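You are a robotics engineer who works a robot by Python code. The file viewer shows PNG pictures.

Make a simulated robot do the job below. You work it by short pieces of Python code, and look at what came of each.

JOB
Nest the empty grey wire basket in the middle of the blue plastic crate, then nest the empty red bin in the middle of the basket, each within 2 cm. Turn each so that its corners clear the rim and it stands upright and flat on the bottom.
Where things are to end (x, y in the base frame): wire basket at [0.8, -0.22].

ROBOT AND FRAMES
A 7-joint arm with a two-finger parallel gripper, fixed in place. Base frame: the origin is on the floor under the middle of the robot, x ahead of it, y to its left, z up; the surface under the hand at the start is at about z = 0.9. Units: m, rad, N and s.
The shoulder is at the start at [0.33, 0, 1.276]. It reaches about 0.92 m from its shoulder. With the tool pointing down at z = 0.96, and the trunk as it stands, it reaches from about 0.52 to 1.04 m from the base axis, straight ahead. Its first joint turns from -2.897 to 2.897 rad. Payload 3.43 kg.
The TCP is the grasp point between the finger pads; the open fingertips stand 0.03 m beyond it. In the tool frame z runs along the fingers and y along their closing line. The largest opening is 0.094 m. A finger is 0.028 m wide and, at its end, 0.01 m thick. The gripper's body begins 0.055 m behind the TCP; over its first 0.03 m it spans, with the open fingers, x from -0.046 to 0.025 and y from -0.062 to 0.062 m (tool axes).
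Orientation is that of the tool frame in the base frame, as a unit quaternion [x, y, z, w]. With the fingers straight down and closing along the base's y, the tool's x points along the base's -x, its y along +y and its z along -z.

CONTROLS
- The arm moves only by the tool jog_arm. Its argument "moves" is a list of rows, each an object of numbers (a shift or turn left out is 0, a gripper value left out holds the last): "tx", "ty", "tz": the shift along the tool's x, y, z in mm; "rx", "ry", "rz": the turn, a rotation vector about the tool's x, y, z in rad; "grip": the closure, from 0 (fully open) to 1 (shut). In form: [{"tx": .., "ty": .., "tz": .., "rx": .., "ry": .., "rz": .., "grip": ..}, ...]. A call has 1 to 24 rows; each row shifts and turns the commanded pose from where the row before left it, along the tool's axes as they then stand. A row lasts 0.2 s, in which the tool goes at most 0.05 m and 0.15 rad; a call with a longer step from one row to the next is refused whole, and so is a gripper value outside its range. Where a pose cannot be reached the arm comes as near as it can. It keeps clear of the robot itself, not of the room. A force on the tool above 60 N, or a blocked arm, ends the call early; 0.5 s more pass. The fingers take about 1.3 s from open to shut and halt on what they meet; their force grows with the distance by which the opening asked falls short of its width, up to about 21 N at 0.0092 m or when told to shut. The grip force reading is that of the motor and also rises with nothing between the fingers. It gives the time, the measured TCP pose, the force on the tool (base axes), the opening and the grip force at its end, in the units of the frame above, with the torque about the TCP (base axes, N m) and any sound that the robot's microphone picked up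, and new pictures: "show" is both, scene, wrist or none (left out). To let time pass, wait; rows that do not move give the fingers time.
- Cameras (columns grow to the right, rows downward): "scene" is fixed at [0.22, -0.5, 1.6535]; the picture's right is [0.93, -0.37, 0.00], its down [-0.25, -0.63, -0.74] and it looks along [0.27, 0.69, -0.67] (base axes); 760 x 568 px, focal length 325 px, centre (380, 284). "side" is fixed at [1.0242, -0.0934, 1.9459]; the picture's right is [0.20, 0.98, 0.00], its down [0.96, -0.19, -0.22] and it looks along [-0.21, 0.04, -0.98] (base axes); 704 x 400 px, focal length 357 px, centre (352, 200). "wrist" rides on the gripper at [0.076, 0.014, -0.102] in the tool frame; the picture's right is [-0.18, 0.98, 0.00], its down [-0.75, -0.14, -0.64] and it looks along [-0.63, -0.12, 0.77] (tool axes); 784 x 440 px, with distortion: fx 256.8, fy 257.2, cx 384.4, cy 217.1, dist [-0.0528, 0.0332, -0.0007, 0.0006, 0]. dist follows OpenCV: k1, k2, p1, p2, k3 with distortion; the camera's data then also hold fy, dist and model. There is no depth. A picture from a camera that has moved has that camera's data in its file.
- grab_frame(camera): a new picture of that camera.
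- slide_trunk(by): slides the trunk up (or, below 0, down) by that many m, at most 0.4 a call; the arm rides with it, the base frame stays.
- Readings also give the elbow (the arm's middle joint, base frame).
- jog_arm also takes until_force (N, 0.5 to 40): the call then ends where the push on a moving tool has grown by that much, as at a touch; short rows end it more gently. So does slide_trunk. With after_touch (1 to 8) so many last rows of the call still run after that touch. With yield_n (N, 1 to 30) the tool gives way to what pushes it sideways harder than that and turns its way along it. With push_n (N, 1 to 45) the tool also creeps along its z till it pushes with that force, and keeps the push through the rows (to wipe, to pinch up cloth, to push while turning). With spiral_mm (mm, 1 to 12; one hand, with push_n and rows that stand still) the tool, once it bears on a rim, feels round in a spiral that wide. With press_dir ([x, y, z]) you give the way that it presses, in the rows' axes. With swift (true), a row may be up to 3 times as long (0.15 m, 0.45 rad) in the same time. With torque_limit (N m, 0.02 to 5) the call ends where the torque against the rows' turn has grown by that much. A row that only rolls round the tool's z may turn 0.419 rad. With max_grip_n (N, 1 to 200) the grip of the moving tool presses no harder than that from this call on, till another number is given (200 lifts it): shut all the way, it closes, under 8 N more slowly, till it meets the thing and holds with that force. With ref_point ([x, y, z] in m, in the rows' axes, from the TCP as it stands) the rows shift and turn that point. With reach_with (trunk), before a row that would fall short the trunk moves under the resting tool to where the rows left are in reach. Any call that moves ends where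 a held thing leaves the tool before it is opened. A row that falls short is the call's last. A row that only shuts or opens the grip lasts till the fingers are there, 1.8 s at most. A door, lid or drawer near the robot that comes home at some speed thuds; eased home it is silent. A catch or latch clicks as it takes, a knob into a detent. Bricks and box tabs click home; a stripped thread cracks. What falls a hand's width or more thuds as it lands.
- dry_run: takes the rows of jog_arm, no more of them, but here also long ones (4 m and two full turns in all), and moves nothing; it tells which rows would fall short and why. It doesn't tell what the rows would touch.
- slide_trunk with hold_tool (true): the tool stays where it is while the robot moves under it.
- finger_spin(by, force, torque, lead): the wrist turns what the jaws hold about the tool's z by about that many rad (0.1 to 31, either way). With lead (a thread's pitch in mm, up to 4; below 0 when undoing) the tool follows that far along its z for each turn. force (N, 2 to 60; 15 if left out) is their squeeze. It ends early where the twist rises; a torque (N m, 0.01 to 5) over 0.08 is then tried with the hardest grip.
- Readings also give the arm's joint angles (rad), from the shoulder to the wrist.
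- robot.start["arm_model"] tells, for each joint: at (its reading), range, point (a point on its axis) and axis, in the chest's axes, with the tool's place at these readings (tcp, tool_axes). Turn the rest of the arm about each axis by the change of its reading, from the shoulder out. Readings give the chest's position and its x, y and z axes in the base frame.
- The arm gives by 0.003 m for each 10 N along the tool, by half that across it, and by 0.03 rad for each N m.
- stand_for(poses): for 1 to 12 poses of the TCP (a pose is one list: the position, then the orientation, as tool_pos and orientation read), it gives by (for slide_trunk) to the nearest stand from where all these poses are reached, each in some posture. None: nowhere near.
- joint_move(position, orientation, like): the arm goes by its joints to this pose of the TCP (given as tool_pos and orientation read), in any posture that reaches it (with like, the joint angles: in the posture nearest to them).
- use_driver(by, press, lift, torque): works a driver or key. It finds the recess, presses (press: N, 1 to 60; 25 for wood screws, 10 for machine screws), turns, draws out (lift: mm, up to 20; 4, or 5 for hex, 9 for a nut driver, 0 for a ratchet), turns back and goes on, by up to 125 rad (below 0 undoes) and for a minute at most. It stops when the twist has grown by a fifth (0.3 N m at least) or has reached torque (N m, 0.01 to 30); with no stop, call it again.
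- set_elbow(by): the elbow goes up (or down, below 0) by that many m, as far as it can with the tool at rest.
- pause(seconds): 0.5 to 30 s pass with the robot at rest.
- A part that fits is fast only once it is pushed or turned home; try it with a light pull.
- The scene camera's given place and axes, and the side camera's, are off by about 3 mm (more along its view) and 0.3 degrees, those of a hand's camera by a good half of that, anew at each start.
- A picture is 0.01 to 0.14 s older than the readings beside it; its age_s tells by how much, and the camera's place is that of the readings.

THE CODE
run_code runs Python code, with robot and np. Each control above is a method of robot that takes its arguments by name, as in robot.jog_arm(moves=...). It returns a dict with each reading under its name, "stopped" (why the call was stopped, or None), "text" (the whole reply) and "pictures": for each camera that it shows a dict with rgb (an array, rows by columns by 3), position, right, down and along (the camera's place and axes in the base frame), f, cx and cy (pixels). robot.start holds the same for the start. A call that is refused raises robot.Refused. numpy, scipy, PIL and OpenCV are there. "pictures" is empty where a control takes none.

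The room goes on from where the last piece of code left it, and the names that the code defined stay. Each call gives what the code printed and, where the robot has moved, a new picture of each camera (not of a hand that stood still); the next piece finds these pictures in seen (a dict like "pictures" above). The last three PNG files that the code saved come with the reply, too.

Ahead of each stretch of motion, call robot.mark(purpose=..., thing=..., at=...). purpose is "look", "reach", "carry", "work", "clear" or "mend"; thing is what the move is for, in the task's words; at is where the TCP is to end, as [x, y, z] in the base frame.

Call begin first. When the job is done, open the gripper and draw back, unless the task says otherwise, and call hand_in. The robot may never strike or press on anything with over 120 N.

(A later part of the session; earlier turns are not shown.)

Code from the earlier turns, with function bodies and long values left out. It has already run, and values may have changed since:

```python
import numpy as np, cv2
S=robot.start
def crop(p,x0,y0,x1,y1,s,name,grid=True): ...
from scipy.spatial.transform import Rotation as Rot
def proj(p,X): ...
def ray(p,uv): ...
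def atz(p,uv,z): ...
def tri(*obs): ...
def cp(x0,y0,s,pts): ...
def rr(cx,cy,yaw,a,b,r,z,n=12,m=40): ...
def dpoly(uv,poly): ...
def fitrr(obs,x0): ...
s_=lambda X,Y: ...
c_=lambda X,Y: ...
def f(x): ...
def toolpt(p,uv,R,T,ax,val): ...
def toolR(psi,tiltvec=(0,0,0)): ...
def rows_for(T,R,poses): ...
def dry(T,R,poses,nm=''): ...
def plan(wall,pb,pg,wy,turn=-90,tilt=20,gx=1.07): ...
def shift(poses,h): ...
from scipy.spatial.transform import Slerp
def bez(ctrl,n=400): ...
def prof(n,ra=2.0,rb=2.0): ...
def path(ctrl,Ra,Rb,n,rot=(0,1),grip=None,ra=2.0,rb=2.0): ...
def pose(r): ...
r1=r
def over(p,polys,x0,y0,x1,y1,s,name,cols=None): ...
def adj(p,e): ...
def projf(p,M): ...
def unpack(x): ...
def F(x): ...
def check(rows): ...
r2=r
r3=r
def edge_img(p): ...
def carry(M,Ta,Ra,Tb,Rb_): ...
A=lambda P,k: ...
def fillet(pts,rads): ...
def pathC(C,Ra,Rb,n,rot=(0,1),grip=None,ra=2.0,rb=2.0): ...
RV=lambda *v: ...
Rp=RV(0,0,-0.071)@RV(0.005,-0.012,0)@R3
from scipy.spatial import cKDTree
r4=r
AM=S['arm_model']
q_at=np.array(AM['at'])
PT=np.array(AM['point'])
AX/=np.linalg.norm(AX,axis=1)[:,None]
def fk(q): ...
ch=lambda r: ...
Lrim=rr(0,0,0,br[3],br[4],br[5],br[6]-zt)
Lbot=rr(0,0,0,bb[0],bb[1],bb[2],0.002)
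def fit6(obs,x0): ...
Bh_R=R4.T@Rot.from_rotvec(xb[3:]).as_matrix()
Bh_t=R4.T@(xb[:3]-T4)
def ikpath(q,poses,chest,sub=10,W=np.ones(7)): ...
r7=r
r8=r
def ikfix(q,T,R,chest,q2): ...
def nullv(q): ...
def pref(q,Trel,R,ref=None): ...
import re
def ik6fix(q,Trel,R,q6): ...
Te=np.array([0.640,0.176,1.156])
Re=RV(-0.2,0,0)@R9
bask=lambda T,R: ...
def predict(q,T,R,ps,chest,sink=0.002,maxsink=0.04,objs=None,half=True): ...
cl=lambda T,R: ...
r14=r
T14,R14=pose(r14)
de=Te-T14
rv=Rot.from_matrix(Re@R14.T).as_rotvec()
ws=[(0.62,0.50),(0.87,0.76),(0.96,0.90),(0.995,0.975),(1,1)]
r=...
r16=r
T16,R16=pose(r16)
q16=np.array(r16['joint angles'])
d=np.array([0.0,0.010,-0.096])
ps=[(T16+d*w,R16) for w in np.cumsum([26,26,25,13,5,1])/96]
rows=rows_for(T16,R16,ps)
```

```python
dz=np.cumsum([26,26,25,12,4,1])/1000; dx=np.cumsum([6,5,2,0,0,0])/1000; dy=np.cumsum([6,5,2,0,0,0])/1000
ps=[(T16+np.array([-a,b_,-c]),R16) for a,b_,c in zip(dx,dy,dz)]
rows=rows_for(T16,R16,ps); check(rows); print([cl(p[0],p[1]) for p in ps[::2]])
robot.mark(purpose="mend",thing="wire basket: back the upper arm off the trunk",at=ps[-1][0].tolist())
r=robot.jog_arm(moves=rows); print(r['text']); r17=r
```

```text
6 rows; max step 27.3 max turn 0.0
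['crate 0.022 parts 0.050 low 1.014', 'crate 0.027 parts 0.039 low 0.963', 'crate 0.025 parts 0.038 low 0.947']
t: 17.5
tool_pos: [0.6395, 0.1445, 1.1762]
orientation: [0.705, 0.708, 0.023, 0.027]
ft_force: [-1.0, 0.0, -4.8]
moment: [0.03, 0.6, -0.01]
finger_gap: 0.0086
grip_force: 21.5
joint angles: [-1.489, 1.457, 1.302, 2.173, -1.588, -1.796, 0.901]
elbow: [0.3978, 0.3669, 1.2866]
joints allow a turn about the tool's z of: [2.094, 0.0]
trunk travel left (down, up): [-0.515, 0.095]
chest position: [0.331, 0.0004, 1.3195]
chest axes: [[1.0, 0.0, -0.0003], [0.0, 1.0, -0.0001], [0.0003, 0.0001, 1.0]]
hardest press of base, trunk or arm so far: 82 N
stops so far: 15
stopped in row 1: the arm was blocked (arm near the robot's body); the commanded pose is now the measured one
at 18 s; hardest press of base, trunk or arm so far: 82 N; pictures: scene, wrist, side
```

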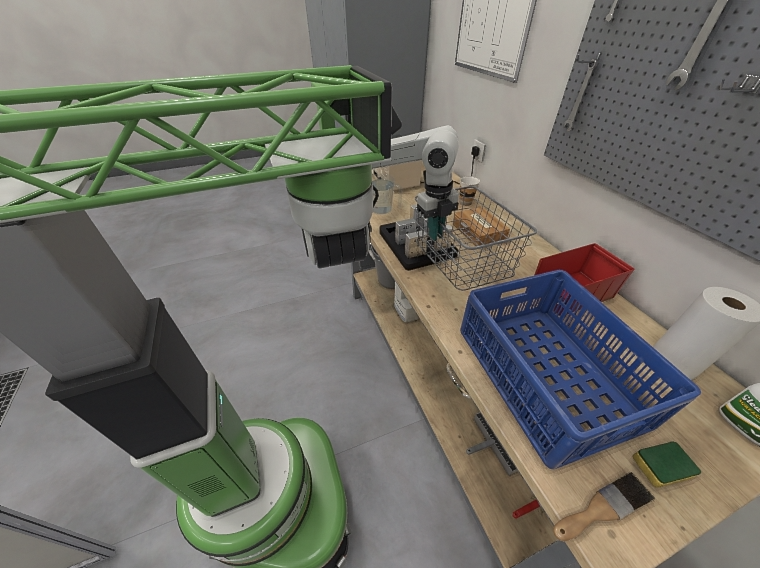

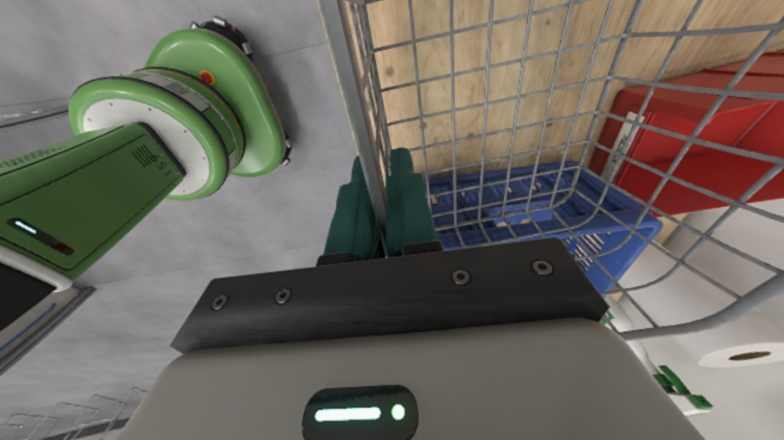

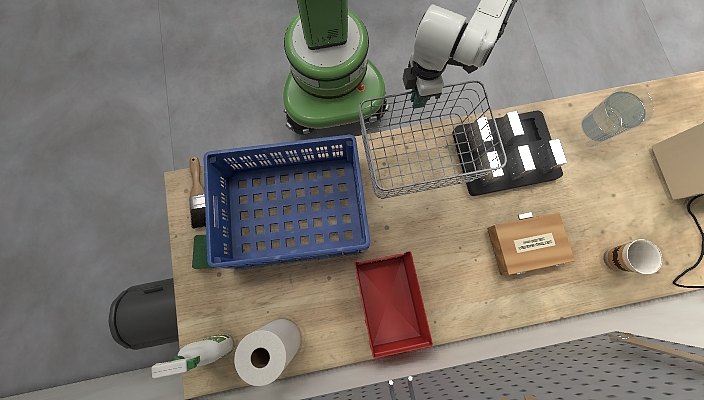

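```python
robot.mark(purpose="mend",thing="wire basket: give the upper arm room under the boom",at=pose(r17)[0].tolist())
r=robot.slide_trunk(by=0.088,hold_tool=True); print(r['text']); r18=r
```

```text
t: 18.0
tool_pos: [0.6392, 0.1448, 1.1761]
orientation: [0.705, 0.708, 0.023, 0.027]
ft_force: [-0.4, 0.0, -4.9]
moment: [0.01, 0.55, 0.0]
finger_gap: 0.0085
grip_force: 20.9
joint angles: [-1.489, 1.456, 1.302, 2.173, -1.588, -1.796, 0.901]
elbow: [0.3954, 0.368, 1.2842]
trunk travel left (down, up): [-0.515, 0.095]
chest position: [0.331, 0.0004, 1.3195]
chest axes: [[1.0, 0.0, -0.0003], [0.0, 1.0, -0.0001], [0.0003, 0.0001, 1.0]]
hardest press of base, trunk or arm so far: 82 N
stops so far: 16
stopped: the arm was blocked (arm near the robot's body); the commanded pose is now the measured one
at 18 s; hardest press of base, trunk or arm so far: 82 N; pictures: scene, wrist, side
```

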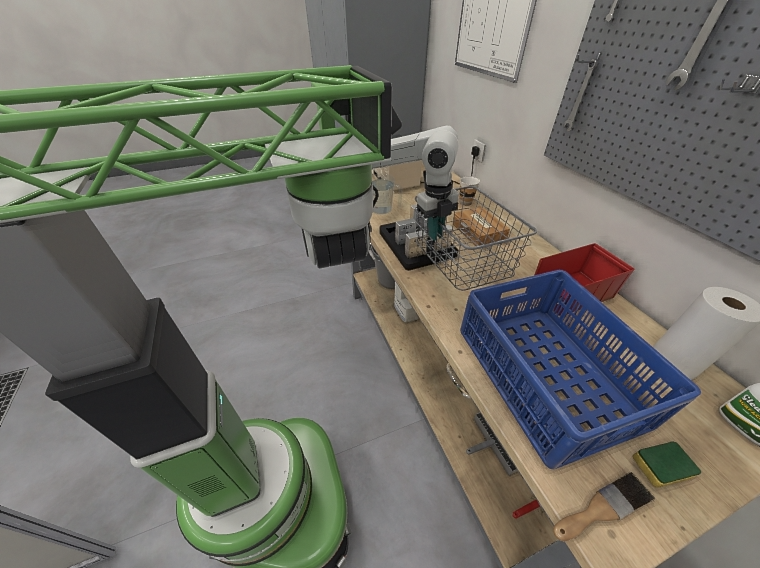

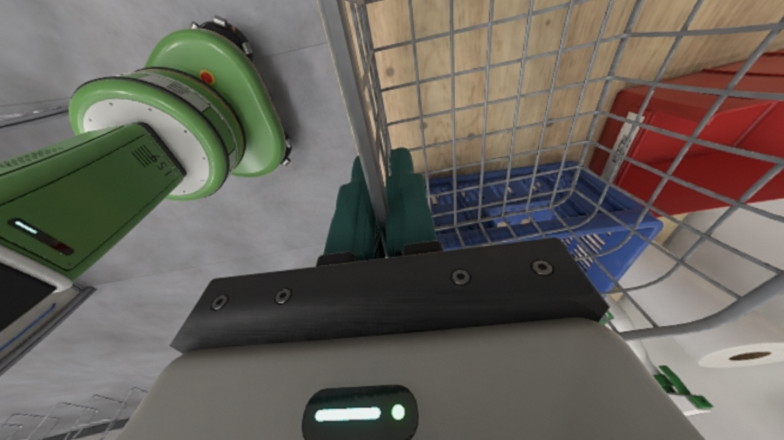

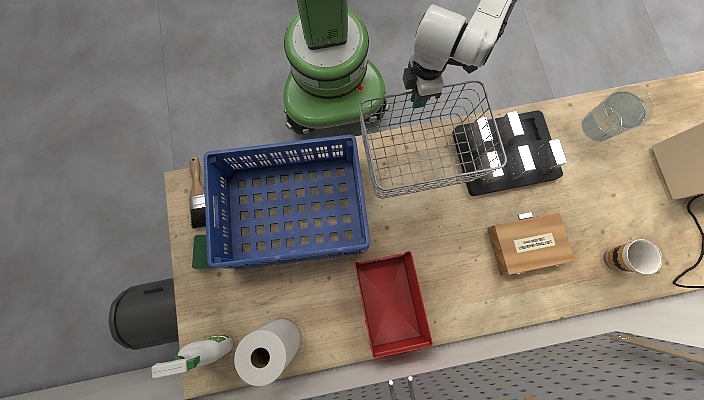

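```python
T18,R18=pose(r18); q18=np.array(r18['joint angles'])
Te=np.array([0.638,0.178,1.160])
ql=pref(q18,Te-ch(r18),Re); print(ql.round(3))
for w in (0.25,0.5,0.75,1):
    Tw,Rw=fk(q18+(ql-q18)*w)[:2]; print((Tw+ch(r18)).round(3),cl(Tw+ch(r18),Rw))
robot.mark(purpose="mend",thing="wire basket: tip the hand so the upper arm comes off the trunk",at=Te.tolist())
try:
    r=robot.joint_move(position=Te.tolist(),orientation=Rot.from_matrix(Re).as_quat().tolist(),like=ql.tolist()); print(r['text']); r19=r
except robot.Refused as e: print('refused',e)
```

```text
[-1.607  1.31   1.281  2.071 -1.623 -1.794  1.104]
[0.641 0.153 1.172] crate 0.022 parts 0.055 low 1.029
[0.64  0.161 1.168] crate 0.024 parts 0.052 low 1.020
[0.639 0.17  1.164] crate 0.027 parts 0.048 low 1.012
[0.638 0.178 1.16 ] crate 0.031 parts 0.044 low 1.003
t: 18.5
tool_pos: [0.6402, 0.1465, 1.1743]
orientation: [0.705, 0.708, 0.023, 0.027]
ft_force: [0.0, -0.5, -5.9]
moment: [-0.01, 0.59, -0.02]
finger_gap: 0.0085
grip_force: 20.8
joint angles: [-1.491, 1.456, 1.302, 2.175, -1.588, -1.796, 0.901]
elbow: [0.3954, 0.368, 1.2842]
trunk travel left (down, up): [-0.515, 0.095]
chest position: [0.331, 0.0004, 1.3195]
chest axes: [[1.0, 0.0, -0.0003], [0.0, 1.0, -0.0001], [0.0003, 0.0001, 1.0]]
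hardest press of base, trunk or arm so far: 82 N
stops so far: 17
stopped: the arm was blocked (arm near the robot's body); the commanded pose is now the measured one
at 18 s; hardest press of base, trunk or arm so far: 82 N; pictures: scene, wrist, side
```

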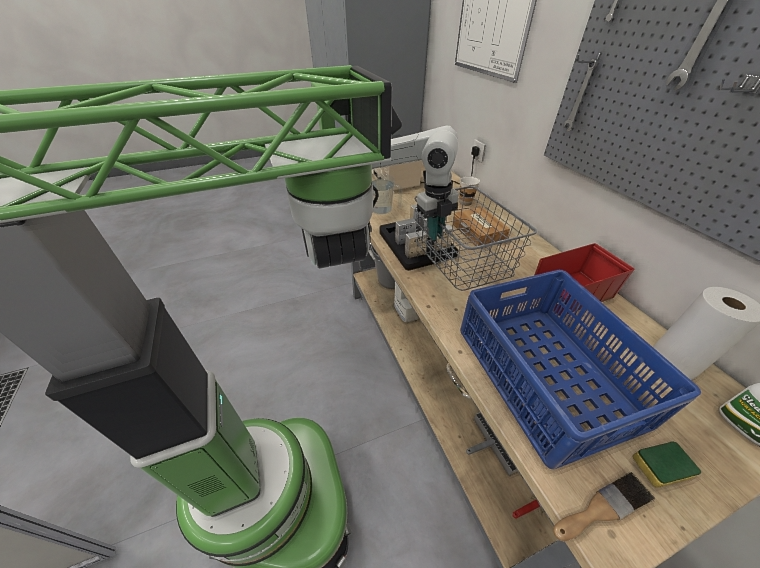

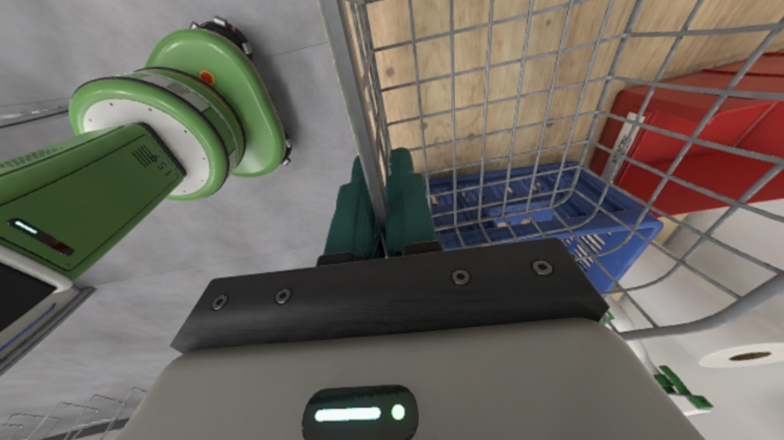

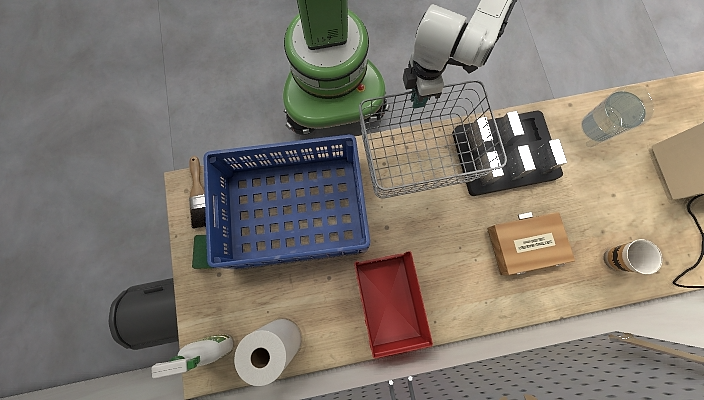

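```python
T19,R19=pose(r19); q19=np.array(r19['joint angles'])
dz=np.cumsum([27,27,15,5,1])/1000; dx=np.cumsum([6,4,1,0,0])/1000; dy=np.cumsum([18,15,6,1,0])/1000; tl=np.cumsum([0.125,0.095,0.02,0,0])
ps=[(T19+np.array([-a,b_,-c]),RV(-t,0,0)@R19) for a,b_,c,t in zip(dx,dy,dz,tl)]
rows=rows_for(T19,R19,ps); check(rows)
tray=cKDTree(np.array([[x,y,0.93] for x in np.arange(0.63,0.87,0.005) for y in np.arange(0.29,0.4,0.005)]))
predict(q19,T19,R19,ps,ch(r19),sink=0,objs=lambda T,R: cl(T,R)+' tray %.3f'%tray.query(bask(T,R))[0].min())
print(robot.dry_run(moves=rows)['text'])
```

```text
5 rows; max step 33.0 max turn 0.125
[0.637 0.155 1.161] q1 -1.54 q2 1.394 q4 2.16 q6 -1.78 q7 0.97 crate 0.022 parts 0.054 low 1.017 tray 0.089
[0.634 0.164 1.147] q1 -1.59 q2 1.342 q4 2.13 q6 -1.76 q7 1.04 crate 0.024 parts 0.049 low 0.997 tray 0.068
[0.632 0.172 1.134] q1 -1.63 q2 1.302 q4 2.11 q6 -1.75 q7 1.10 crate 0.027 parts 0.042 low 0.978 tray 0.049
[0.63 0.18 1.12] q1 -1.67 q2 1.263 q4 2.08 q6 -1.73 q7 1.16 crate 0.031 parts 0.034 low 0.960 tray 0.030
[0.63  0.182 1.113] q1 -1.68 q2 1.253 q4 2.07 q6 -1.72 q7 1.18 crate 0.032 parts 0.029 low 0.951 tray 0.022
[0.629 0.186 1.105] q1 -1.70 q2 1.243 q4 2.06 q6 -1.71 q7 1.21 crate 0.034 parts 0.024 low 0.943 tray 0.013
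[0.629 0.186 1.103] q1 -1.70 q2 1.242 q4 2.06 q6 -1.70 q7 1.21 crate 0.035 parts 0.023 low 0.940 tray 0.010
[0.629 0.186 1.1  ] q1 -1.70 q2 1.241 q4 2.06 q6 -1.70 q7 1.22 crate 0.036 parts 0.022 low 0.938 tray 0.008
[0.629 0.186 1.1  ] q1 -1.70 q2 1.241 q4 2.06 q6 -1.70 q7 1.22 crate 0.036 parts 0.022 low 0.937 tray 0.007
[0.629 0.186 1.099] q1 -1.70 q2 1.241 q4 2.06 q6 -1.70 q7 1.22 crate 0.036 parts 0.022 low 0.937 tray 0.007
every row is in reach
at 18 s; hardest press of base, trunk or arm so far: 82 N; pictures: scene, wrist, side
```

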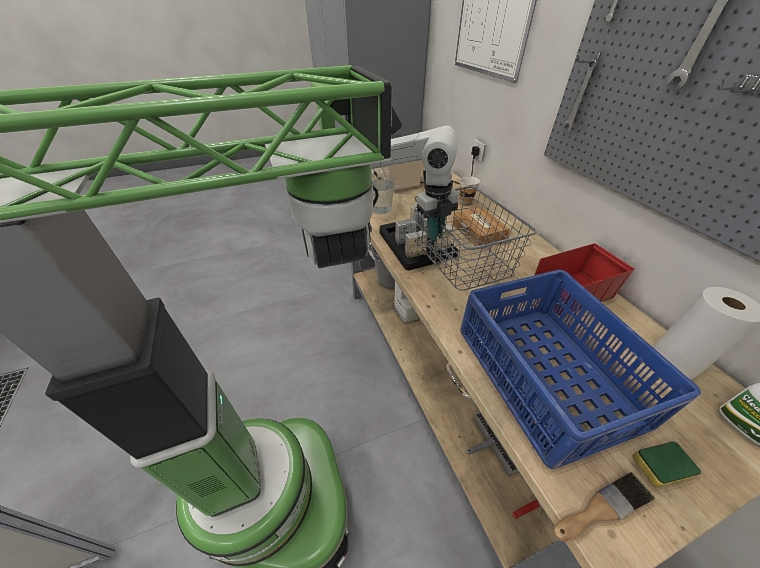

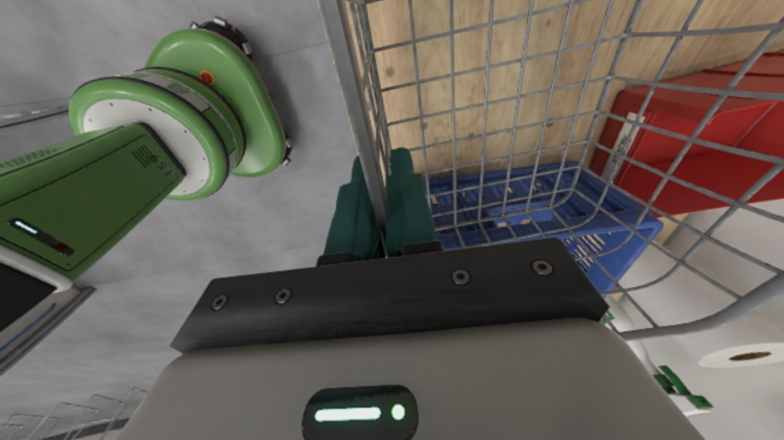

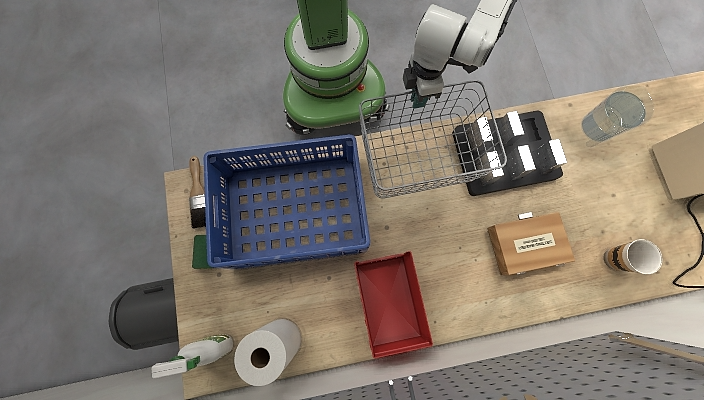

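```python
dz=np.cumsum([23,22,10,3,1])/1000; dx=np.cumsum([7,5,1,0,0])/1000; dy=np.cumsum([17,13,4,1,0])/1000; tl=np.cumsum([0.115,0.09,0.02,0,0])
ps=[(T19+np.array([-a,b_,-c]),RV(-t,0,0)@R19) for a,b_,c,t in zip(dx,dy,dz,tl)]
rows=rows_for(T19,R19,ps); check(rows)
c_tray=tray.query(bask(*ps[-1]))[0].min(); print(cl(*ps[-1]),c_tray); assert c_tray>0.02
robot.mark(purpose="mend",thing="wire basket: tip the hand so the upper arm comes off the trunk",at=ps[-1][0].tolist())
r=robot.jog_arm(moves=rows); print(r['text']); r20=r
```

```text
5 rows; max step 29.4 max turn 0.115
crate 0.031 parts 0.031 low 0.954 0.024520348156762416
t: 19.9
tool_pos: [0.6275, 0.18, 1.1162]
orientation: [0.698, 0.707, -0.055, 0.104]
ft_force: [0.1, 0.5, -5.7]
moment: [0.1, 0.57, -0.02]
finger_gap: 0.0085
grip_force: 21.5
joint angles: [-1.686, 1.337, 1.426, 2.086, -1.62, -1.662, 1.162]
elbow: [0.3243, 0.3643, 1.2319]
joints allow a turn about the tool's z of: [1.745, -4.189]
trunk travel left (down, up): [-0.515, 0.095]
chest position: [0.3301, -0.0005, 1.3112]
chest axes: [[1.0, 0.0, -0.0002], [0.0, 1.0, -0.0002], [0.0002, 0.0002, 1.0]]
hardest press of base, trunk or arm so far: 82 N
stops so far: 17
at 20 s; hardest press of base, trunk or arm so far: 82 N; pictures: scene, wrist, side
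```

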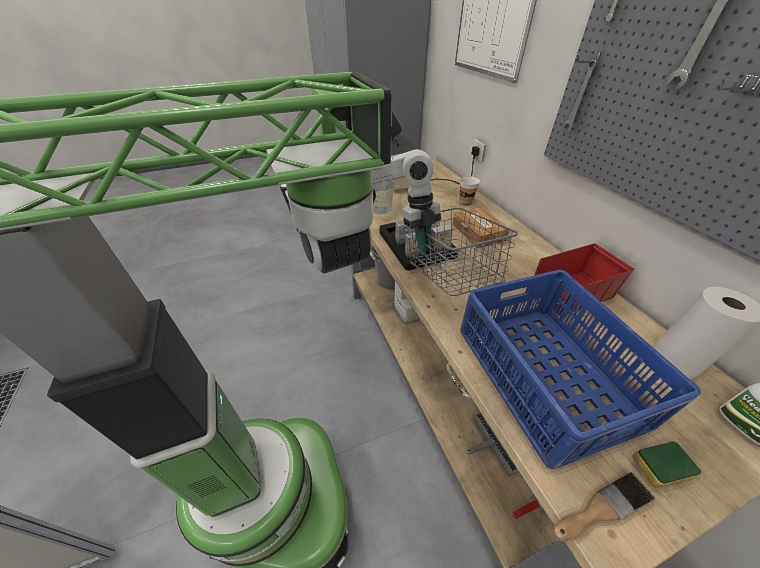

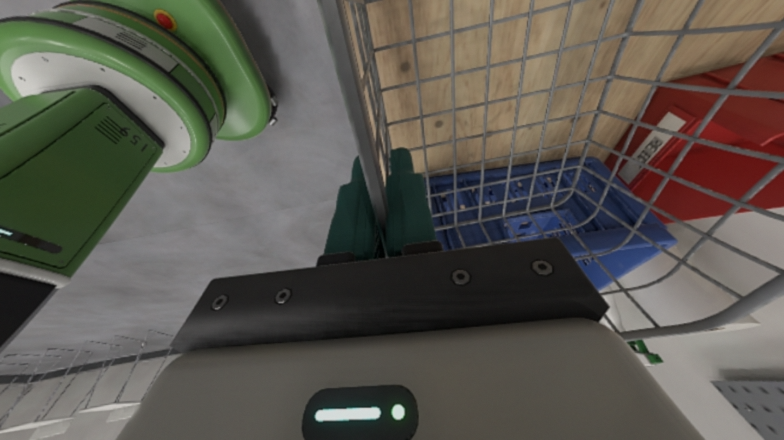

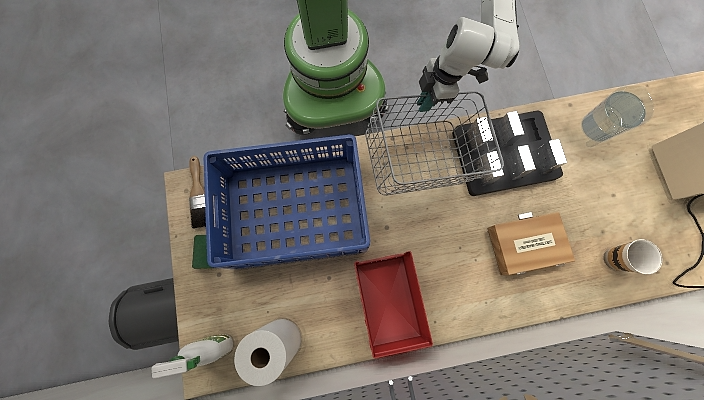

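```python
P20=dict(seen); T20,R20=pose(r20); q20=np.array(r20['joint angles'])
def fkq(q):  # fast fk
    Rm=np.eye(3);t=np.zeros(3);pts=np.zeros((7,3));axs=np.zeros((7,3))
    for i in range(7):
        p=Rm@PT[i]+t;a=Rm@AX[i];pts[i]=p;axs[i]=a
        th=q[i]-q_at[i];K=np.array([[0,-a[2],a[1]],[a[2],0,-a[0]],[-a[1],a[0],0]])
        Ri=np.eye(3)+np.sin(th)*K+(1-np.cos(th))*K@K
        Rm,t=Ri@Rm,Ri@(t-p)+p
    return Rm@TCP0+t,Rm@TA0,pts,axs
TCP0=np.array(AM['tcp']);TA0=np.array(AM['tool_axes']).T
def sim(q,qend_pose,n,W,g=0,ref=None):
    q=np.array(q,float);Wi=1/np.array(W,float);Ta,Ra=fkq(q)[:2];Tb,Rb_=qend_pose
    rv=Rot.from_matrix(Rb_@Ra.T).as_rotvec()
    for w in list(np.linspace(0,1,n+1)[1:]):
        Tt=Ta+(Tb-Ta)*w;Rt=Rot.from_rotvec(rv*w).as_matrix()@Ra
        for it in range(2):
            T,R,pts,axs=fkq(q);J=np.vstack([np.cross(axs,T-pts).T,axs.T]);E_=Rt@R.T
            e=np.r_[Tt-T,0.5*np.array([E_[2,1]-E_[1,2],E_[0,2]-E_[2,0],E_[1,0]-E_[0,1]])]
            Jp=(Wi[:,None]*J.T)@np.linalg.inv((J*Wi)@J.T)
            q=q+Jp@e+((np.eye(7)-Jp@J)@(g*(ref-q)) if g and it==0 else 0)
    return q
D=[(S,r1,26),(r1,r2,12),(r3,r4,11),(r19,r20,10)]
def swiv(q):
    pts=fkq(q)[2];w=pts[5];e=pts[3];u=w/np.linalg.norm(w);v=e-u*(e@u);up=np.array([0,0,1])-u*u[2]
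    return np.arcsin(v@up/np.linalg.norm(v)/np.linalg.norm(up))
for nm,a in (('S',S),('r1',r1),('r2',r2),('r3',r3),('r4',r4),('r8',r8),('r19',r19),('r20',r20)):
    q=np.array(a['joint angles']);pts=fkq(q)[2];n=nullv(q)
    print(nm,'swivel %.3f'%swiv(q),'wrist',pts[5].round(3),'elbow z rel %.3f abs %.3f'%(pts[3][2],pts[3][2]+ch(a)[2]),'home %.3f'%(n@(q_at-q)/(n@n)),'chest',ch(a)[2])
def err(W,g=0,ref=None): return np.array([sim(a['joint angles'],fkq(np.array(b['joint angles']))[:2],n,W,g,ref)[1]-b['joint angles'][1] for a,b,n in D])
for W in ([1]*7,[2,2,1,1,1,1,1],[4,4,1,1,1,1,1],[4,4,2,2,1,1,1],[8,8,3,3,1,1,1],[20,20,1,1,1,1,1]):
    print(W,err(W).round(3),'home .1',err(W,0.1,q_at).round(3))
```

```text
S swivel -0.251 wrist [0.271 0.26  0.148] elbow z rel 0.021 abs 1.298 home -0.000 chest 1.2764
r1 swivel -0.210 wrist [0.296 0.152 0.039] elbow z rel -0.039 abs 1.234 home -0.009 chest 1.2734
r2 swivel -0.133 wrist [ 0.303  0.149 -0.052] elbow z rel -0.073 abs 1.207 home 0.031 chest 1.2801
r3 swivel -0.129 wrist [ 0.305  0.15  -0.052] elbow z rel -0.071 abs 1.278 home 0.023 chest 1.3494
r4 swivel -0.288 wrist [0.303 0.138 0.081] elbow z rel -0.034 abs 1.303 home 0.047 chest 1.3366
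r8 swivel -0.252 wrist [0.299 0.142 0.065] elbow z rel -0.034 abs 1.295 home 0.019 chest 1.3283
r19 swivel -0.235 wrist [0.295 0.146 0.06 ] elbow z rel -0.032 abs 1.287 home -0.013 chest 1.3195
r20 swivel -0.280 wrist [0.283 0.225 0.004] elbow z rel -0.080 abs 1.231 home -0.093 chest 1.3112
[1, 1, 1, 1, 1, 1, 1] [-0.051 -0.056  0.121 -0.062] home .1 [-0.028 -0.02   0.088 -0.069]
[2, 2, 1, 1, 1, 1, 1] [ 0.004 -0.024  0.077 -0.029] home .1 [ 0.018  0.025  0.091 -0.01 ]
[4, 4, 1, 1, 1, 1, 1] [0.062 0.006 0.035 0.005] home .1 [0.067 0.072 0.094 0.053]
[4, 4, 2, 2, 1, 1, 1] [ 0.036 -0.018  0.069 -0.009] home .1 [0.044 0.032 0.095 0.026]
[8, 8, 3, 3, 1, 1, 1] [ 0.076 -0.     0.045  0.013] home .1 [0.077 0.059 0.098 0.07 ]
[20, 20, 1, 1, 1, 1, 1] [ 0.15   0.05  -0.023  0.056] home .1 [0.143 0.141 0.099 0.153]
at 20 s; hardest press of base, trunk or arm so far: 82 N; pictures: none, as the robot has not moved
```

```python
def simpath(q,ps,chest,W,g=0,sink=0.0005,maxsink=0.015):
    out=[]
    for i,p in enumerate(ps):
        q=sim(q,(p[0]-chest+np.array([0,0,min(sink*2*(i+1),maxsink)]),p[1]),2,W,g,q_at); out.append(q)
    return np.array(out)
W4=[4,4,1,1,1,1,1]
Rlev=RV(0,0,-0.073)@Bh_R.T   # tool orientation with the basket level at the crate's yaw
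Tend=np.array([0.797,-0.220,0.911])-Rlev@Bh_t; print('TCP at set-down',Tend.round(4),Rot.from_matrix(Rlev@Rp.T).as_rotvec().round(3))
def sweep(T,R,zt_=1.245,zend=1.13,n=22,u0=0.62,u1=0.9):
    C=fillet([T,(0.65,0.08,zt_),(Tend[0],Tend[1],zt_),(Tend[0],Tend[1],zend)],[(0.06,0.06),(0.07,0.06)])
    return pathC(C,R,Rlev,n,rot=(u0,u1),ra=3,rb=3)
up=0.09; Ts=T20+[0,0,up]; chs=ch(r20)+[0,0,up]
ps=sweep(Ts,R20)
for nm,q0 in (('as is',q20),('elbow -0.05',ikfix(q20,T20,R20,ch(r20),1.337-0.14))):
    Q=simpath(q0,ps,chs,W4);Q2=simpath(q0,ps,chs,[1]*7);Q3=simpath(q0,ps,chs,W4,0.1)
    print(nm)
    for p,a,b_,c in zip(ps,Q,Q2,Q3): print(p[0].round(3),'q1 %.2f q2 %.3f (alt %.3f %.3f) q6 %.2f'%(a[0],a[1],b_[1],c[1],a[5]),cl(p[0],p[1]))
```

```text
TCP at set-down [ 0.6933 -0.2146  1.0378] [-0.002 -0.032 -0.006]
as is
[0.628 0.176 1.208] q1 -1.68 q2 1.340 (alt 1.341 1.354) q6 -1.66 crate 0.053 parts 0.064 low 1.047
[0.631 0.164 1.212] q1 -1.65 q2 1.346 (alt 1.349 1.371) q6 -1.66 crate 0.051 parts 0.077 low 1.052
[0.636 0.144 1.22 ] q1 -1.60 q2 1.358 (alt 1.364 1.391) q6 -1.66 crate 0.051 parts 0.098 low 1.059
[0.641 0.12  1.229] q1 -1.54 q2 1.375 (alt 1.383 1.412) q6 -1.66 crate 0.054 parts 0.123 low 1.068
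[0.646 0.096 1.236] q1 -1.47 q2 1.392 (alt 1.402 1.433) q6 -1.65 crate 0.055 parts 0.149 low 1.075
[0.651 0.07  1.241] q1 -1.40 q2 1.410 (alt 1.420 1.453) q6 -1.64 crate 0.054 parts 0.174 low 1.080
[0.655 0.045 1.244] q1 -1.32 q2 1.428 (alt 1.436 1.473) q6 -1.62 crate 0.051 parts 0.199 low 1.083
[0.659 0.019 1.245] q1 -1.25 q2 1.445 (alt 1.451 1.492) q6 -1.60 crate 0.046 parts 0.224 low 1.084
[ 0.663 -0.007  1.245] q1 -1.17 q2 1.462 (alt 1.466 1.510) q6 -1.58 crate 0.041 parts 0.249 low 1.084
[ 0.667 -0.033  1.245] q1 -1.09 q2 1.479 (alt 1.480 1.527) q6 -1.57 crate 0.035 parts 0.273 low 1.084
[ 0.67  -0.059  1.245] q1 -1.01 q2 1.496 (alt 1.495 1.544) q6 -1.55 crate 0.029 parts 0.298 low 1.084
[ 0.674 -0.084  1.245] q1 -0.93 q2 1.512 (alt 1.509 1.559) q6 -1.54 crate 0.023 parts 0.323 low 1.084
[ 0.678 -0.11   1.245] q1 -0.85 q2 1.528 (alt 1.522 1.573) q6 -1.52 crate 0.017 parts 0.347 low 1.084
[ 0.682 -0.136  1.245] q1 -0.75 q2 1.554 (alt 1.553 1.596) q6 -1.54 crate 0.020 parts 0.370 low 1.089
[ 0.686 -0.162  1.244] q1 -0.65 q2 1.581 (alt 1.586 1.619) q6 -1.56 crate 0.029 parts 0.391 low 1.094
[ 0.689 -0.187  1.237] q1 -0.56 q2 1.599 (alt 1.606 1.632) q6 -1.57 crate 0.042 parts 0.410 low 1.093
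[ 0.692 -0.206  1.22 ] q1 -0.48 q2 1.604 (alt 1.607 1.629) q6 -1.57 crate 0.045 parts 0.421 low 1.083
[ 0.693 -0.214  1.195] q1 -0.43 q2 1.599 (alt 1.593 1.608) q6 -1.56 crate 0.040 parts 0.421 low 1.065
[ 0.693 -0.215  1.169] q1 -0.42 q2 1.586 (alt 1.568 1.575) q6 -1.53 crate 0.039 parts 0.417 low 1.042
[ 0.693 -0.215  1.147] q1 -0.41 q2 1.570 (alt 1.538 1.536) q6 -1.49 crate 0.038 parts 0.415 low 1.021
[ 0.693 -0.215  1.134] q1 -0.41 q2 1.560 (alt 1.520 1.503) q6 -1.47 crate 0.036 parts 0.414 low 1.008
[ 0.693 -0.215  1.13 ] q1 -0.41 q2 1.557 (alt 1.514 1.479) q6 -1.46 crate 0.036 parts 0.414 low 1.003
elbow -0.05
[0.628 0.176 1.208] q1 -1.65 q2 1.200 (alt 1.201 1.243) q6 -1.82 crate 0.053 parts 0.064 low 1.047
[0.631 0.164 1.212] q1 -1.62 q2 1.208 (alt 1.209 1.284) q6 -1.82 crate 0.051 parts 0.077 low 1.052
[0.636 0.144 1.22 ] q1 -1.56 q2 1.223 (alt 1.223 1.323) q6 -1.82 crate 0.051 parts 0.098 low 1.059
[0.641 0.12  1.229] q1 -1.50 q2 1.243 (alt 1.242 1.361) q6 -1.81 crate 0.054 parts 0.123 low 1.068
[0.646 0.096 1.236] q1 -1.43 q2 1.264 (alt 1.261 1.394) q6 -1.80 crate 0.055 parts 0.149 low 1.075
[0.651 0.07  1.241] q1 -1.36 q2 1.285 (alt 1.279 1.424) q6 -1.78 crate 0.054 parts 0.174 low 1.080
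[0.655 0.045 1.244] q1 -1.29 q2 1.306 (alt 1.296 1.451) q6 -1.76 crate 0.051 parts 0.199 low 1.083
[0.659 0.019 1.245] q1 -1.21 q2 1.327 (alt 1.310 1.475) q6 -1.74 crate 0.046 parts 0.224 low 1.084
[ 0.663 -0.007  1.245] q1 -1.14 q2 1.346 (alt 1.325 1.497) q6 -1.72 crate 0.041 parts 0.249 low 1.084
[ 0.667 -0.033  1.245] q1 -1.06 q2 1.367 (alt 1.340 1.518) q6 -1.69 crate 0.035 parts 0.273 low 1.084
[ 0.67  -0.059  1.245] q1 -0.98 q2 1.386 (alt 1.355 1.537) q6 -1.68 crate 0.029 parts 0.298 low 1.084
[ 0.674 -0.084  1.245] q1 -0.90 q2 1.406 (alt 1.370 1.554) q6 -1.66 crate 0.023 parts 0.323 low 1.084
[ 0.678 -0.11   1.245] q1 -0.82 q2 1.425 (alt 1.385 1.569) q6 -1.64 crate 0.017 parts 0.347 low 1.084
[ 0.682 -0.136  1.245] q1 -0.73 q2 1.454 (alt 1.417 1.593) q6 -1.65 crate 0.020 parts 0.370 low 1.089
[ 0.686 -0.162  1.244] q1 -0.63 q2 1.485 (alt 1.453 1.617) q6 -1.67 crate 0.029 parts 0.391 low 1.094
[ 0.689 -0.187  1.237] q1 -0.54 q2 1.506 (alt 1.474 1.631) q6 -1.68 crate 0.042 parts 0.410 low 1.093
[ 0.692 -0.206  1.22 ] q1 -0.47 q2 1.514 (alt 1.477 1.628) q6 -1.67 crate 0.045 parts 0.421 low 1.083
[ 0.693 -0.214  1.195] q1 -0.43 q2 1.509 (alt 1.464 1.608) q6 -1.66 crate 0.040 parts 0.421 low 1.065
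[ 0.693 -0.215  1.169] q1 -0.42 q2 1.497 (alt 1.440 1.574) q6 -1.63 crate 0.039 parts 0.417 low 1.042
[ 0.693 -0.215  1.147] q1 -0.42 q2 1.481 (alt 1.410 1.535) q6 -1.59 crate 0.038 parts 0.415 low 1.021
[ 0.693 -0.215  1.134] q1 -0.42 q2 1.472 (alt 1.392 1.503) q6 -1.57 crate 0.036 parts 0.414 low 1.008
[ 0.693 -0.215  1.13 ] q1 -0.42 q2 1.469 (alt 1.387 1.479) q6 -1.56 crate 0.036 parts 0.414 low 1.003
at 20 s; hardest press of base, trunk or arm so far: 82 N; pictures: none, as the robot has not moved
```

```python
robot.mark(purpose="carry",thing="wire basket",at=Tend.tolist())
r=robot.slide_trunk(by=0.093); print(r['text']); r21=r
if r['stopped'] is None:
    robot.mark(purpose="mend",thing="wire basket: lower the elbow to pass under the boom's post",at=list(r['tool_pos']))
    r=robot.set_elbow(by=-0.09); print(r['text']); r22=r
```

```text
t: 22.2
tool_pos: [0.627, 0.1794, 1.2079]
orientation: [0.698, 0.706, -0.057, 0.108]
ft_force: [0.1, -0.5, -4.8]
moment: [0.1, 0.56, 0.02]
finger_gap: 0.0085
grip_force: 20.8
joint angles: [-1.689, 1.342, 1.424, 2.084, -1.632, -1.655, 1.168]
elbow: [0.3225, 0.364, 1.3208]
trunk travel left (down, up): [-0.6, 0.01]
chest position: [0.3297, -0.001, 1.4017]
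chest axes: [[1.0, 0.0, -0.0003], [0.0, 1.0, -0.0001], [0.0003, 0.0001, 1.0]]
hardest press of base, trunk or arm so far: 82 N
stops so far: 17
t: 23.8
tool_pos: [0.6271, 0.1795, 1.2082]
orientation: [0.698, 0.706, -0.057, 0.107]
ft_force: [0.5, 0.9, -4.6]
moment: [0.12, 0.56, 0.01]
finger_gap: 0.0085
grip_force: 20.9
joint angles: [-1.688, 1.34, 1.422, 2.084, -1.63, -1.658, 1.166]
elbow: [0.3204, 0.365, 1.3236]
trunk travel left (down, up): [-0.597, 0.013]
chest position: [0.3296, -0.001, 1.4017]
chest axes: [[1.0, 0.0, -0.0003], [0.0, 1.0, -0.0002], [0.0003, 0.0002, 1.0]]
hardest press of base, trunk or arm so far: 82 N
stops so far: 17
at 24 s; hardest press of base, trunk or arm so far: 82 N; pictures: scene, wrist, side
```

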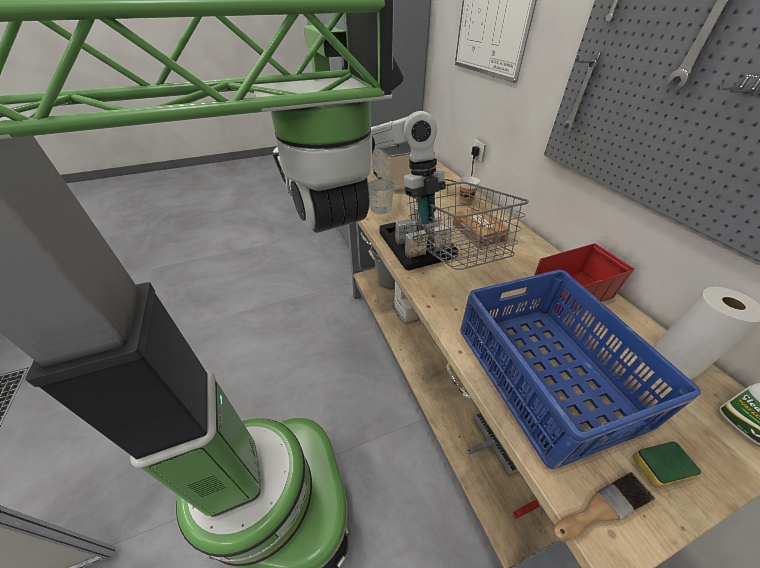

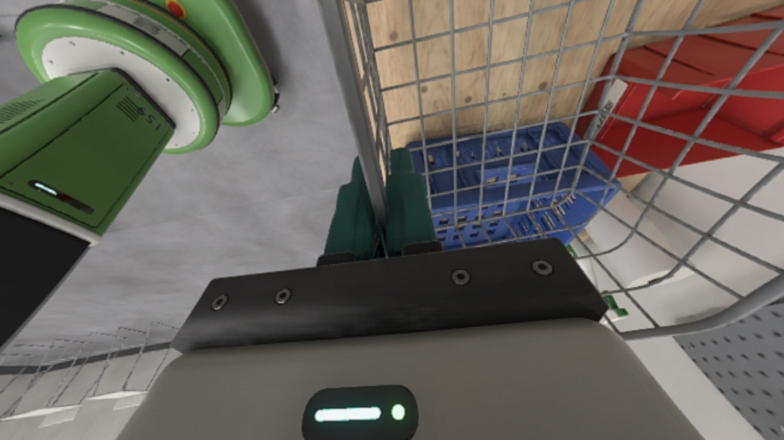

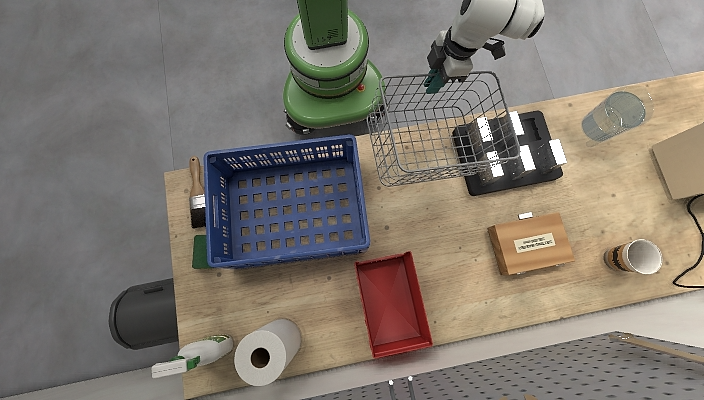

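```python
P22=dict(seen); T22,R22=pose(r22); q22=np.array(r22['joint angles']); c22=ch(r22)
# batched kinematics
def fkb(Q):
    N=len(Q);Rm=np.tile(np.eye(3),(N,1,1));t=np.zeros((N,3));pts=np.zeros((N,7,3));axs=np.zeros((N,7,3))
    for i in range(7):
        p=Rm@PT[i]+t;a=Rm@AX[i];pts[:,i]=p;axs[:,i]=a
        Ri=Rot.from_rotvec(a*(Q[:,i]-q_at[i])[:,None]).as_matrix()
        Rm=Ri@Rm;t=np.einsum('nij,nj->ni',Ri,t-p)+p
    return Rm@TCP0+t,Rm@TA0,pts,axs
def simb(Q,poses,M):
    # poses: chest-relative, one per tick
    Q=Q.copy();out=[];N=len(Q)
    for Tt,Rt in poses:
        for it in range(2):
            T,R,pts,axs=fkb(Q);J=np.concatenate([np.cross(axs,T[:,None]-pts),axs],2).transpose(0,2,1)
            E_=Rt@R.transpose(0,2,1);e=np.concatenate([Tt-T,0.5*np.stack([E_[:,2,1]-E_[:,1,2],E_[:,0,2]-E_[:,2,0],E_[:,1,0]-E_[:,0,1]],1)],1)
            JW=J/M['W'][:,None,:];Jp=JW.transpose(0,2,1)@np.linalg.inv(JW@J.transpose(0,2,1)+1e-7*np.eye(6))
            Q+=np.einsum('nij,nj->ni',Jp,e)
            if it==0:
                n=np.eye(7)[1]-np.einsum('nij,nj->ni',Jp,J[:,:,1]);n/=n[:,1:2]
                df=(n*M['V']*(M['ref']-Q)).sum(1)/(n*n*M['V']).sum(1)
                df=np.sign(df)*np.maximum(np.abs(df)-M['db'],0)
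                Q+=n*(M['g']*df)[:,None]
        out.append(Q.copy())
    return np.array(out)
def line(qa,qb,n,hold=0):
    Ta,Ra=fkq(np.array(qa))[:2];Tb,Rb_=fkq(np.array(qb))[:2];rv=Rot.from_matrix(Rb_@Ra.T).as_rotvec()
    return [(Ta+(Tb-Ta)*w,Rot.from_rotvec(rv*w).as_matrix()@Ra) for w in list(np.linspace(0,1,n+1)[1:])+[1]*hold]
rng=np.random.default_rng(0);N=6000
W=np.exp(rng.normal(0,0.5,(N,7))+rng.uniform(0,2.2,(N,1))*np.array([1,1,rng.uniform(0,0.6),0.5,0,0,0]))
kind=rng.integers(0,3,N);V=np.where((kind==0)[:,None],1.0,np.where((kind==1)[:,None],W,np.exp(rng.normal(0,0.8,(N,7)))))
M={'W':W,'V':V,'g':np.exp(rng.uniform(np.log(0.003),np.log(0.7),N)),'db':rng.uniform(0,0.1,N)*(rng.random(N)<0.5),'ref':np.tile(q_at,(N,1))}
JA=lambda a:np.array(a['joint angles'])
def run(a,b,n,hold,M): return simb(np.tile(JA(a),(len(M['g']),1)),line(JA(a),JA(b),n,hold),M)[-1][:,1]-JA(b)[1]
Er=np.stack([run(S,r1,22,5,M),run(r1,r2,8,12,M),run(r3,r4,10,3,M),run(r19,r20,6,8,M),run(r21,r22,1,15,M),run(r7,r8,3,5,M)],1)
def score(Er): return (np.where(Er[:,0]>0,Er[:,0]/3,Er[:,0])/0.012)**2+(Er[:,1]/0.01)**2+(np.minimum(Er[:,2],0)/0.01)**2+(Er[:,3]/0.01)**2+(Er[:,4]/0.005)**2+(np.minimum(Er[:,5],0)/0.01)**2
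sc_=score(Er);best=np.argsort(sc_)[:150];print(sc_[best[[0,10,50,149]]])
for i in best[:15]: print(kind[i],'g %.3f db %.3f'%(M['g'][i],M['db'][i]),(M['W'][i]/M['W'][i][5]).round(1),Er[i].round(3))
```

```text
[0.73883683 2.23025729 4.97169895 7.86005305]
1 g 0.041 db 0.000 [3.4 4.6 3.3 2.6 0.3 1.  1.5] [ 0.01  -0.003  0.097  0.001  0.003 -0.005]
1 g 0.140 db 0.015 [1.2 2.1 0.9 0.7 0.8 1.  0.4] [ 0.012  0.002  0.077 -0.006  0.002  0.017]
1 g 0.051 db 0.000 [0.9 1.7 0.4 0.8 0.4 1.  0.5] [ 0.006  0.008  0.076 -0.005 -0.003 -0.002]
1 g 0.189 db 0.078 [2.1 2.8 1.  2.3 0.8 1.  0.8] [ 0.027  0.003  0.057 -0.004  0.002 -0.007]
1 g 0.519 db 0.039 [3.4 4.3 3.  7.2 0.8 1.  1.2] [ 0.007 -0.002  0.095 -0.011  0.002  0.021]
1 g 0.223 db 0.079 [ 9.  13.5 10.5  3.5  5.2  1.   3. ] [ 0.035 -0.007  0.07   0.     0.002 -0.001]
1 g 0.175 db 0.080 [2.4 3.8 1.6 2.6 1.  1.  1. ] [ 0.028  0.004  0.058  0.003  0.002 -0.008]
1 g 0.053 db 0.000 [5.  3.2 1.9 1.2 0.5 1.  1. ] [ 0.032  0.004  0.101 -0.01   0.001  0.009]
1 g 0.190 db 0.000 [5.6 4.1 3.1 1.2 0.7 1.  0.8] [ 0.031 -0.004  0.099  0.007  0.004  0.054]
2 g 0.129 db 0.000 [1.2 0.7 1.7 0.6 1.4 1.  0.3] [ 0.001 -0.003  0.093 -0.011  0.005  0.011]
1 g 0.093 db 0.069 [2.9 3.3 1.3 2.1 1.2 1.  0.6] [ 0.046  0.001  0.052 -0.005  0.002 -0.002]
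1 g 0.056 db 0.043 [1.1 2.7 1.6 2.9 1.6 1.  0.6] [ 0.015 -0.     0.066 -0.01   0.002 -0.011]
2 g 0.168 db 0.012 [6.3 4.8 1.8 1.5 2.3 1.  2.4] [0.029 0.011 0.046 0.006 0.004 0.016]
2 g 0.518 db 0.000 [1.4 2.3 0.5 2.4 0.8 1.  1. ] [0.014 0.015 0.059 0.006 0.001 0.037]
1 g 0.037 db 0.025 [1.3 2.6 1.2 1.1 0.7 1.  0.5] [ 0.013 -0.01   0.075 -0.003  0.002 -0.012]
at 24 s; hardest press of base, trunk or arm so far: 82 N; pictures: none, as the robot has not moved
```

```python
MB={k:v[best] for k,v in M.items()}
Rl0=Bh_R.T   # tool orientation with the basket level, yaw 0
def ticks(T,R,ps,chest):
    out=[]
    for p in ps:
        out.append(((T+p[0])/2-chest,Slerp([0,1],Rot.from_matrix([R,p[1]]))(0.5).as_matrix())); out.append((p[0]-chest,p[1])); T,R=p[0],p[1]
    return out
def zfor(x,y,R,margin=0.018):
    for z in np.arange(1.10,1.35,0.005):
        B=bask(np.array([x,y,z]),R); u=(B[:,:2]-[0.794,-0.22])@RV(0,0,-0.073)[:2,:2]
        inside=(np.abs(u[:,0])<0.165)&(np.abs(u[:,1])<0.215)
        if (not inside.any() or B[inside,2].min()>1.069+margin) and B[:,2].min()>1.045: return z
def seg(T,R,T2,R2,n):
    sl=Slerp([0,1],Rot.from_matrix([R,R2])); return [(T+(T2-T)*w,sl(w).as_matrix()) for w in np.linspace(0,1,n+1)[1:]]
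cw=c22-[0,0,0.008]
def evalc(tx,ty,xw,yaw=0):
    R=RV(tx,ty,0)@RV(0,0,yaw)@Rl0; off=R[:,2]*0.205
    z=max(zfor(xw+off[0],y+off[1],R) for y in (0.05,0,-0.05,-0.09))
    P=[np.array([xw+off[0],y+off[1],z]) for y in (0.16,-0.2)]
    ps=seg(T22,R22,P[0],R,6)+seg(P[0],R,P[1],R,13)
    Q=simb(np.tile(q22,(150,1)),ticks(T22,R22,ps,cw),MB)
    m=np.where((Q[:,:,0]>-1.6)&(Q[:,:,0]<-0.74),Q[:,:,1],0).max(0)
    mom=5.6*abs(((Bh_R@[0,0,0.06]+Bh_t-[0,0,-0.02])@R.T)[0])
    print(f'tilt x {tx} y {ty} yaw {yaw} wrist x {xw}: TCP z {z:.3f} wrist rel {z-off[2]-cw[2]:.3f} q2 max pct 10/50/90/100',np.percentile(m,[10,50,90,100]).round(3),'q4max %.2f q6min %.2f mom %.2f'%(Q[:,:,3].max(),Q[:,:,5].min(),mom))
for a in [(0,0,0.63),(-0.225,0,0.63),(-0.5,0,0.63),(0.2,0,0.63),(0,-0.4,0.63),(0,-0.7,0.63),(0,-1.0,0.63),(-0.2,-0.7,0.63),(0,-0.7,0.58),(0,0,0.58),(0,0.3,0.63),(0,0,0.63,0.5),(0,0,0.63,-0.5)]: evalc(*a)
```

```text
tilt x 0 y 0 yaw 0 wrist x 0.63: TCP z 1.215 wrist rel 0.025 q2 max pct 10/50/90/100 [1.452 1.489 1.535 1.592] q4max 2.28 q6min -1.83 mom 0.59
tilt x -0.225 y 0 yaw 0 wrist x 0.63: TCP z 1.240 wrist rel 0.045 q2 max pct 10/50/90/100 [1.452 1.492 1.565 1.649] q4max 2.27 q6min -1.68 mom 0.59
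tilt x -0.5 y 0 yaw 0 wrist x 0.63: TCP z 1.265 wrist rel 0.051 q2 max pct 10/50/90/100 [1.402 1.469 1.554 1.659] q4max 2.27 q6min -1.67 mom 0.59
tilt x 0.2 y 0 yaw 0 wrist x 0.63: TCP z 1.240 wrist rel 0.046 q2 max pct 10/50/90/100 [1.526 1.57  1.626 1.693] q4max 2.28 q6min -2.02 mom 0.59
tilt x 0 y -0.4 yaw 0 wrist x 0.63: TCP z 1.200 wrist rel -0.015 q2 max pct 10/50/90/100 [1.359 1.446 1.492 1.524] q4max 2.32 q6min -1.98 mom 0.74
tilt x 0 y -0.7 yaw 0 wrist x 0.63: TCP z 1.180 wrist rel -0.073 q2 max pct 10/50/90/100 [1.247 1.342 1.432 1.52 ] q4max 2.36 q6min -1.92 mom 0.77
tilt x 0 y -1.0 yaw 0 wrist x 0.63: TCP z 1.150 wrist rel -0.153 q2 max pct 10/50/90/100 [1.014 1.144 1.34  1.526] q4max 2.35 q6min -1.72 mom 0.73
tilt x -0.2 y -0.7 yaw 0 wrist x 0.63: TCP z 1.200 wrist rel -0.056 q2 max pct 10/50/90/100 [1.239 1.325 1.406 1.445] q4max 2.35 q6min -1.78 mom 0.77
tilt x 0 y -0.7 yaw 0 wrist x 0.58: TCP z 1.180 wrist rel -0.073 q2 max pct 10/50/90/100 [1.179 1.31  1.426 1.524] q4max 2.51 q6min -2.06 mom 0.77
tilt x 0 y 0 yaw 0 wrist x 0.58: TCP z 1.215 wrist rel 0.025 q2 max pct 10/50/90/100 [1.454 1.49  1.548 1.615] q4max 2.44 q6min -1.84 mom 0.59
tilt x 0 y 0.3 yaw 0 wrist x 0.63: TCP z 1.270 wrist rel 0.078 q2 max pct 10/50/90/100 [1.543 1.601 1.679 1.776] q4max 2.27 q6min -2.03 mom 0.42
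tilt x 0 y 0 yaw 0.5 wrist x 0.63: TCP z 1.215 wrist rel 0.025 q2 max pct 10/50/90/100 [1.454 1.492 1.536 1.591] q4max 2.28 q6min -1.89 mom 0.51
tilt x 0 y 0 yaw -0.5 wrist x 0.63: TCP z 1.215 wrist rel 0.025 q2 max pct 10/50/90/100 [1.446 1.479 1.529 1.589] q4max 2.28 q6min -1.77 mom 0.53
at 24 s; hardest press of base, trunk or arm so far: 82 N; pictures: none, as the robot has not moved
```

```python
ms=[(L@Bh_R.T+Bh_t)@R22.T+T22 for L in (Lrim,Lbot)]
over(A(P22,'wrist'),ms,300,0,784,360,3,'a.png')
over(A(P22,'scene'),ms,395,165,545,290,8,'b.png')
over(A(P22,'side'),ms,350,60,530,200,7,'c.png')
s22=A(P22,'side')
print('box',atz(s22,(487.5,227),0.9).round(3),atz(s22,(494,225.5),0.95).round(3),atz(s22,(501,274),0.9).round(3))
```

```text
box [0.957 0.33  0.9  ] [0.96  0.329 0.95 ] [1.096 0.33  0.9  ]
at 24 s; hardest press of base, trunk or arm so far: 82 N; pictures: a.png, b.png, c.png
```

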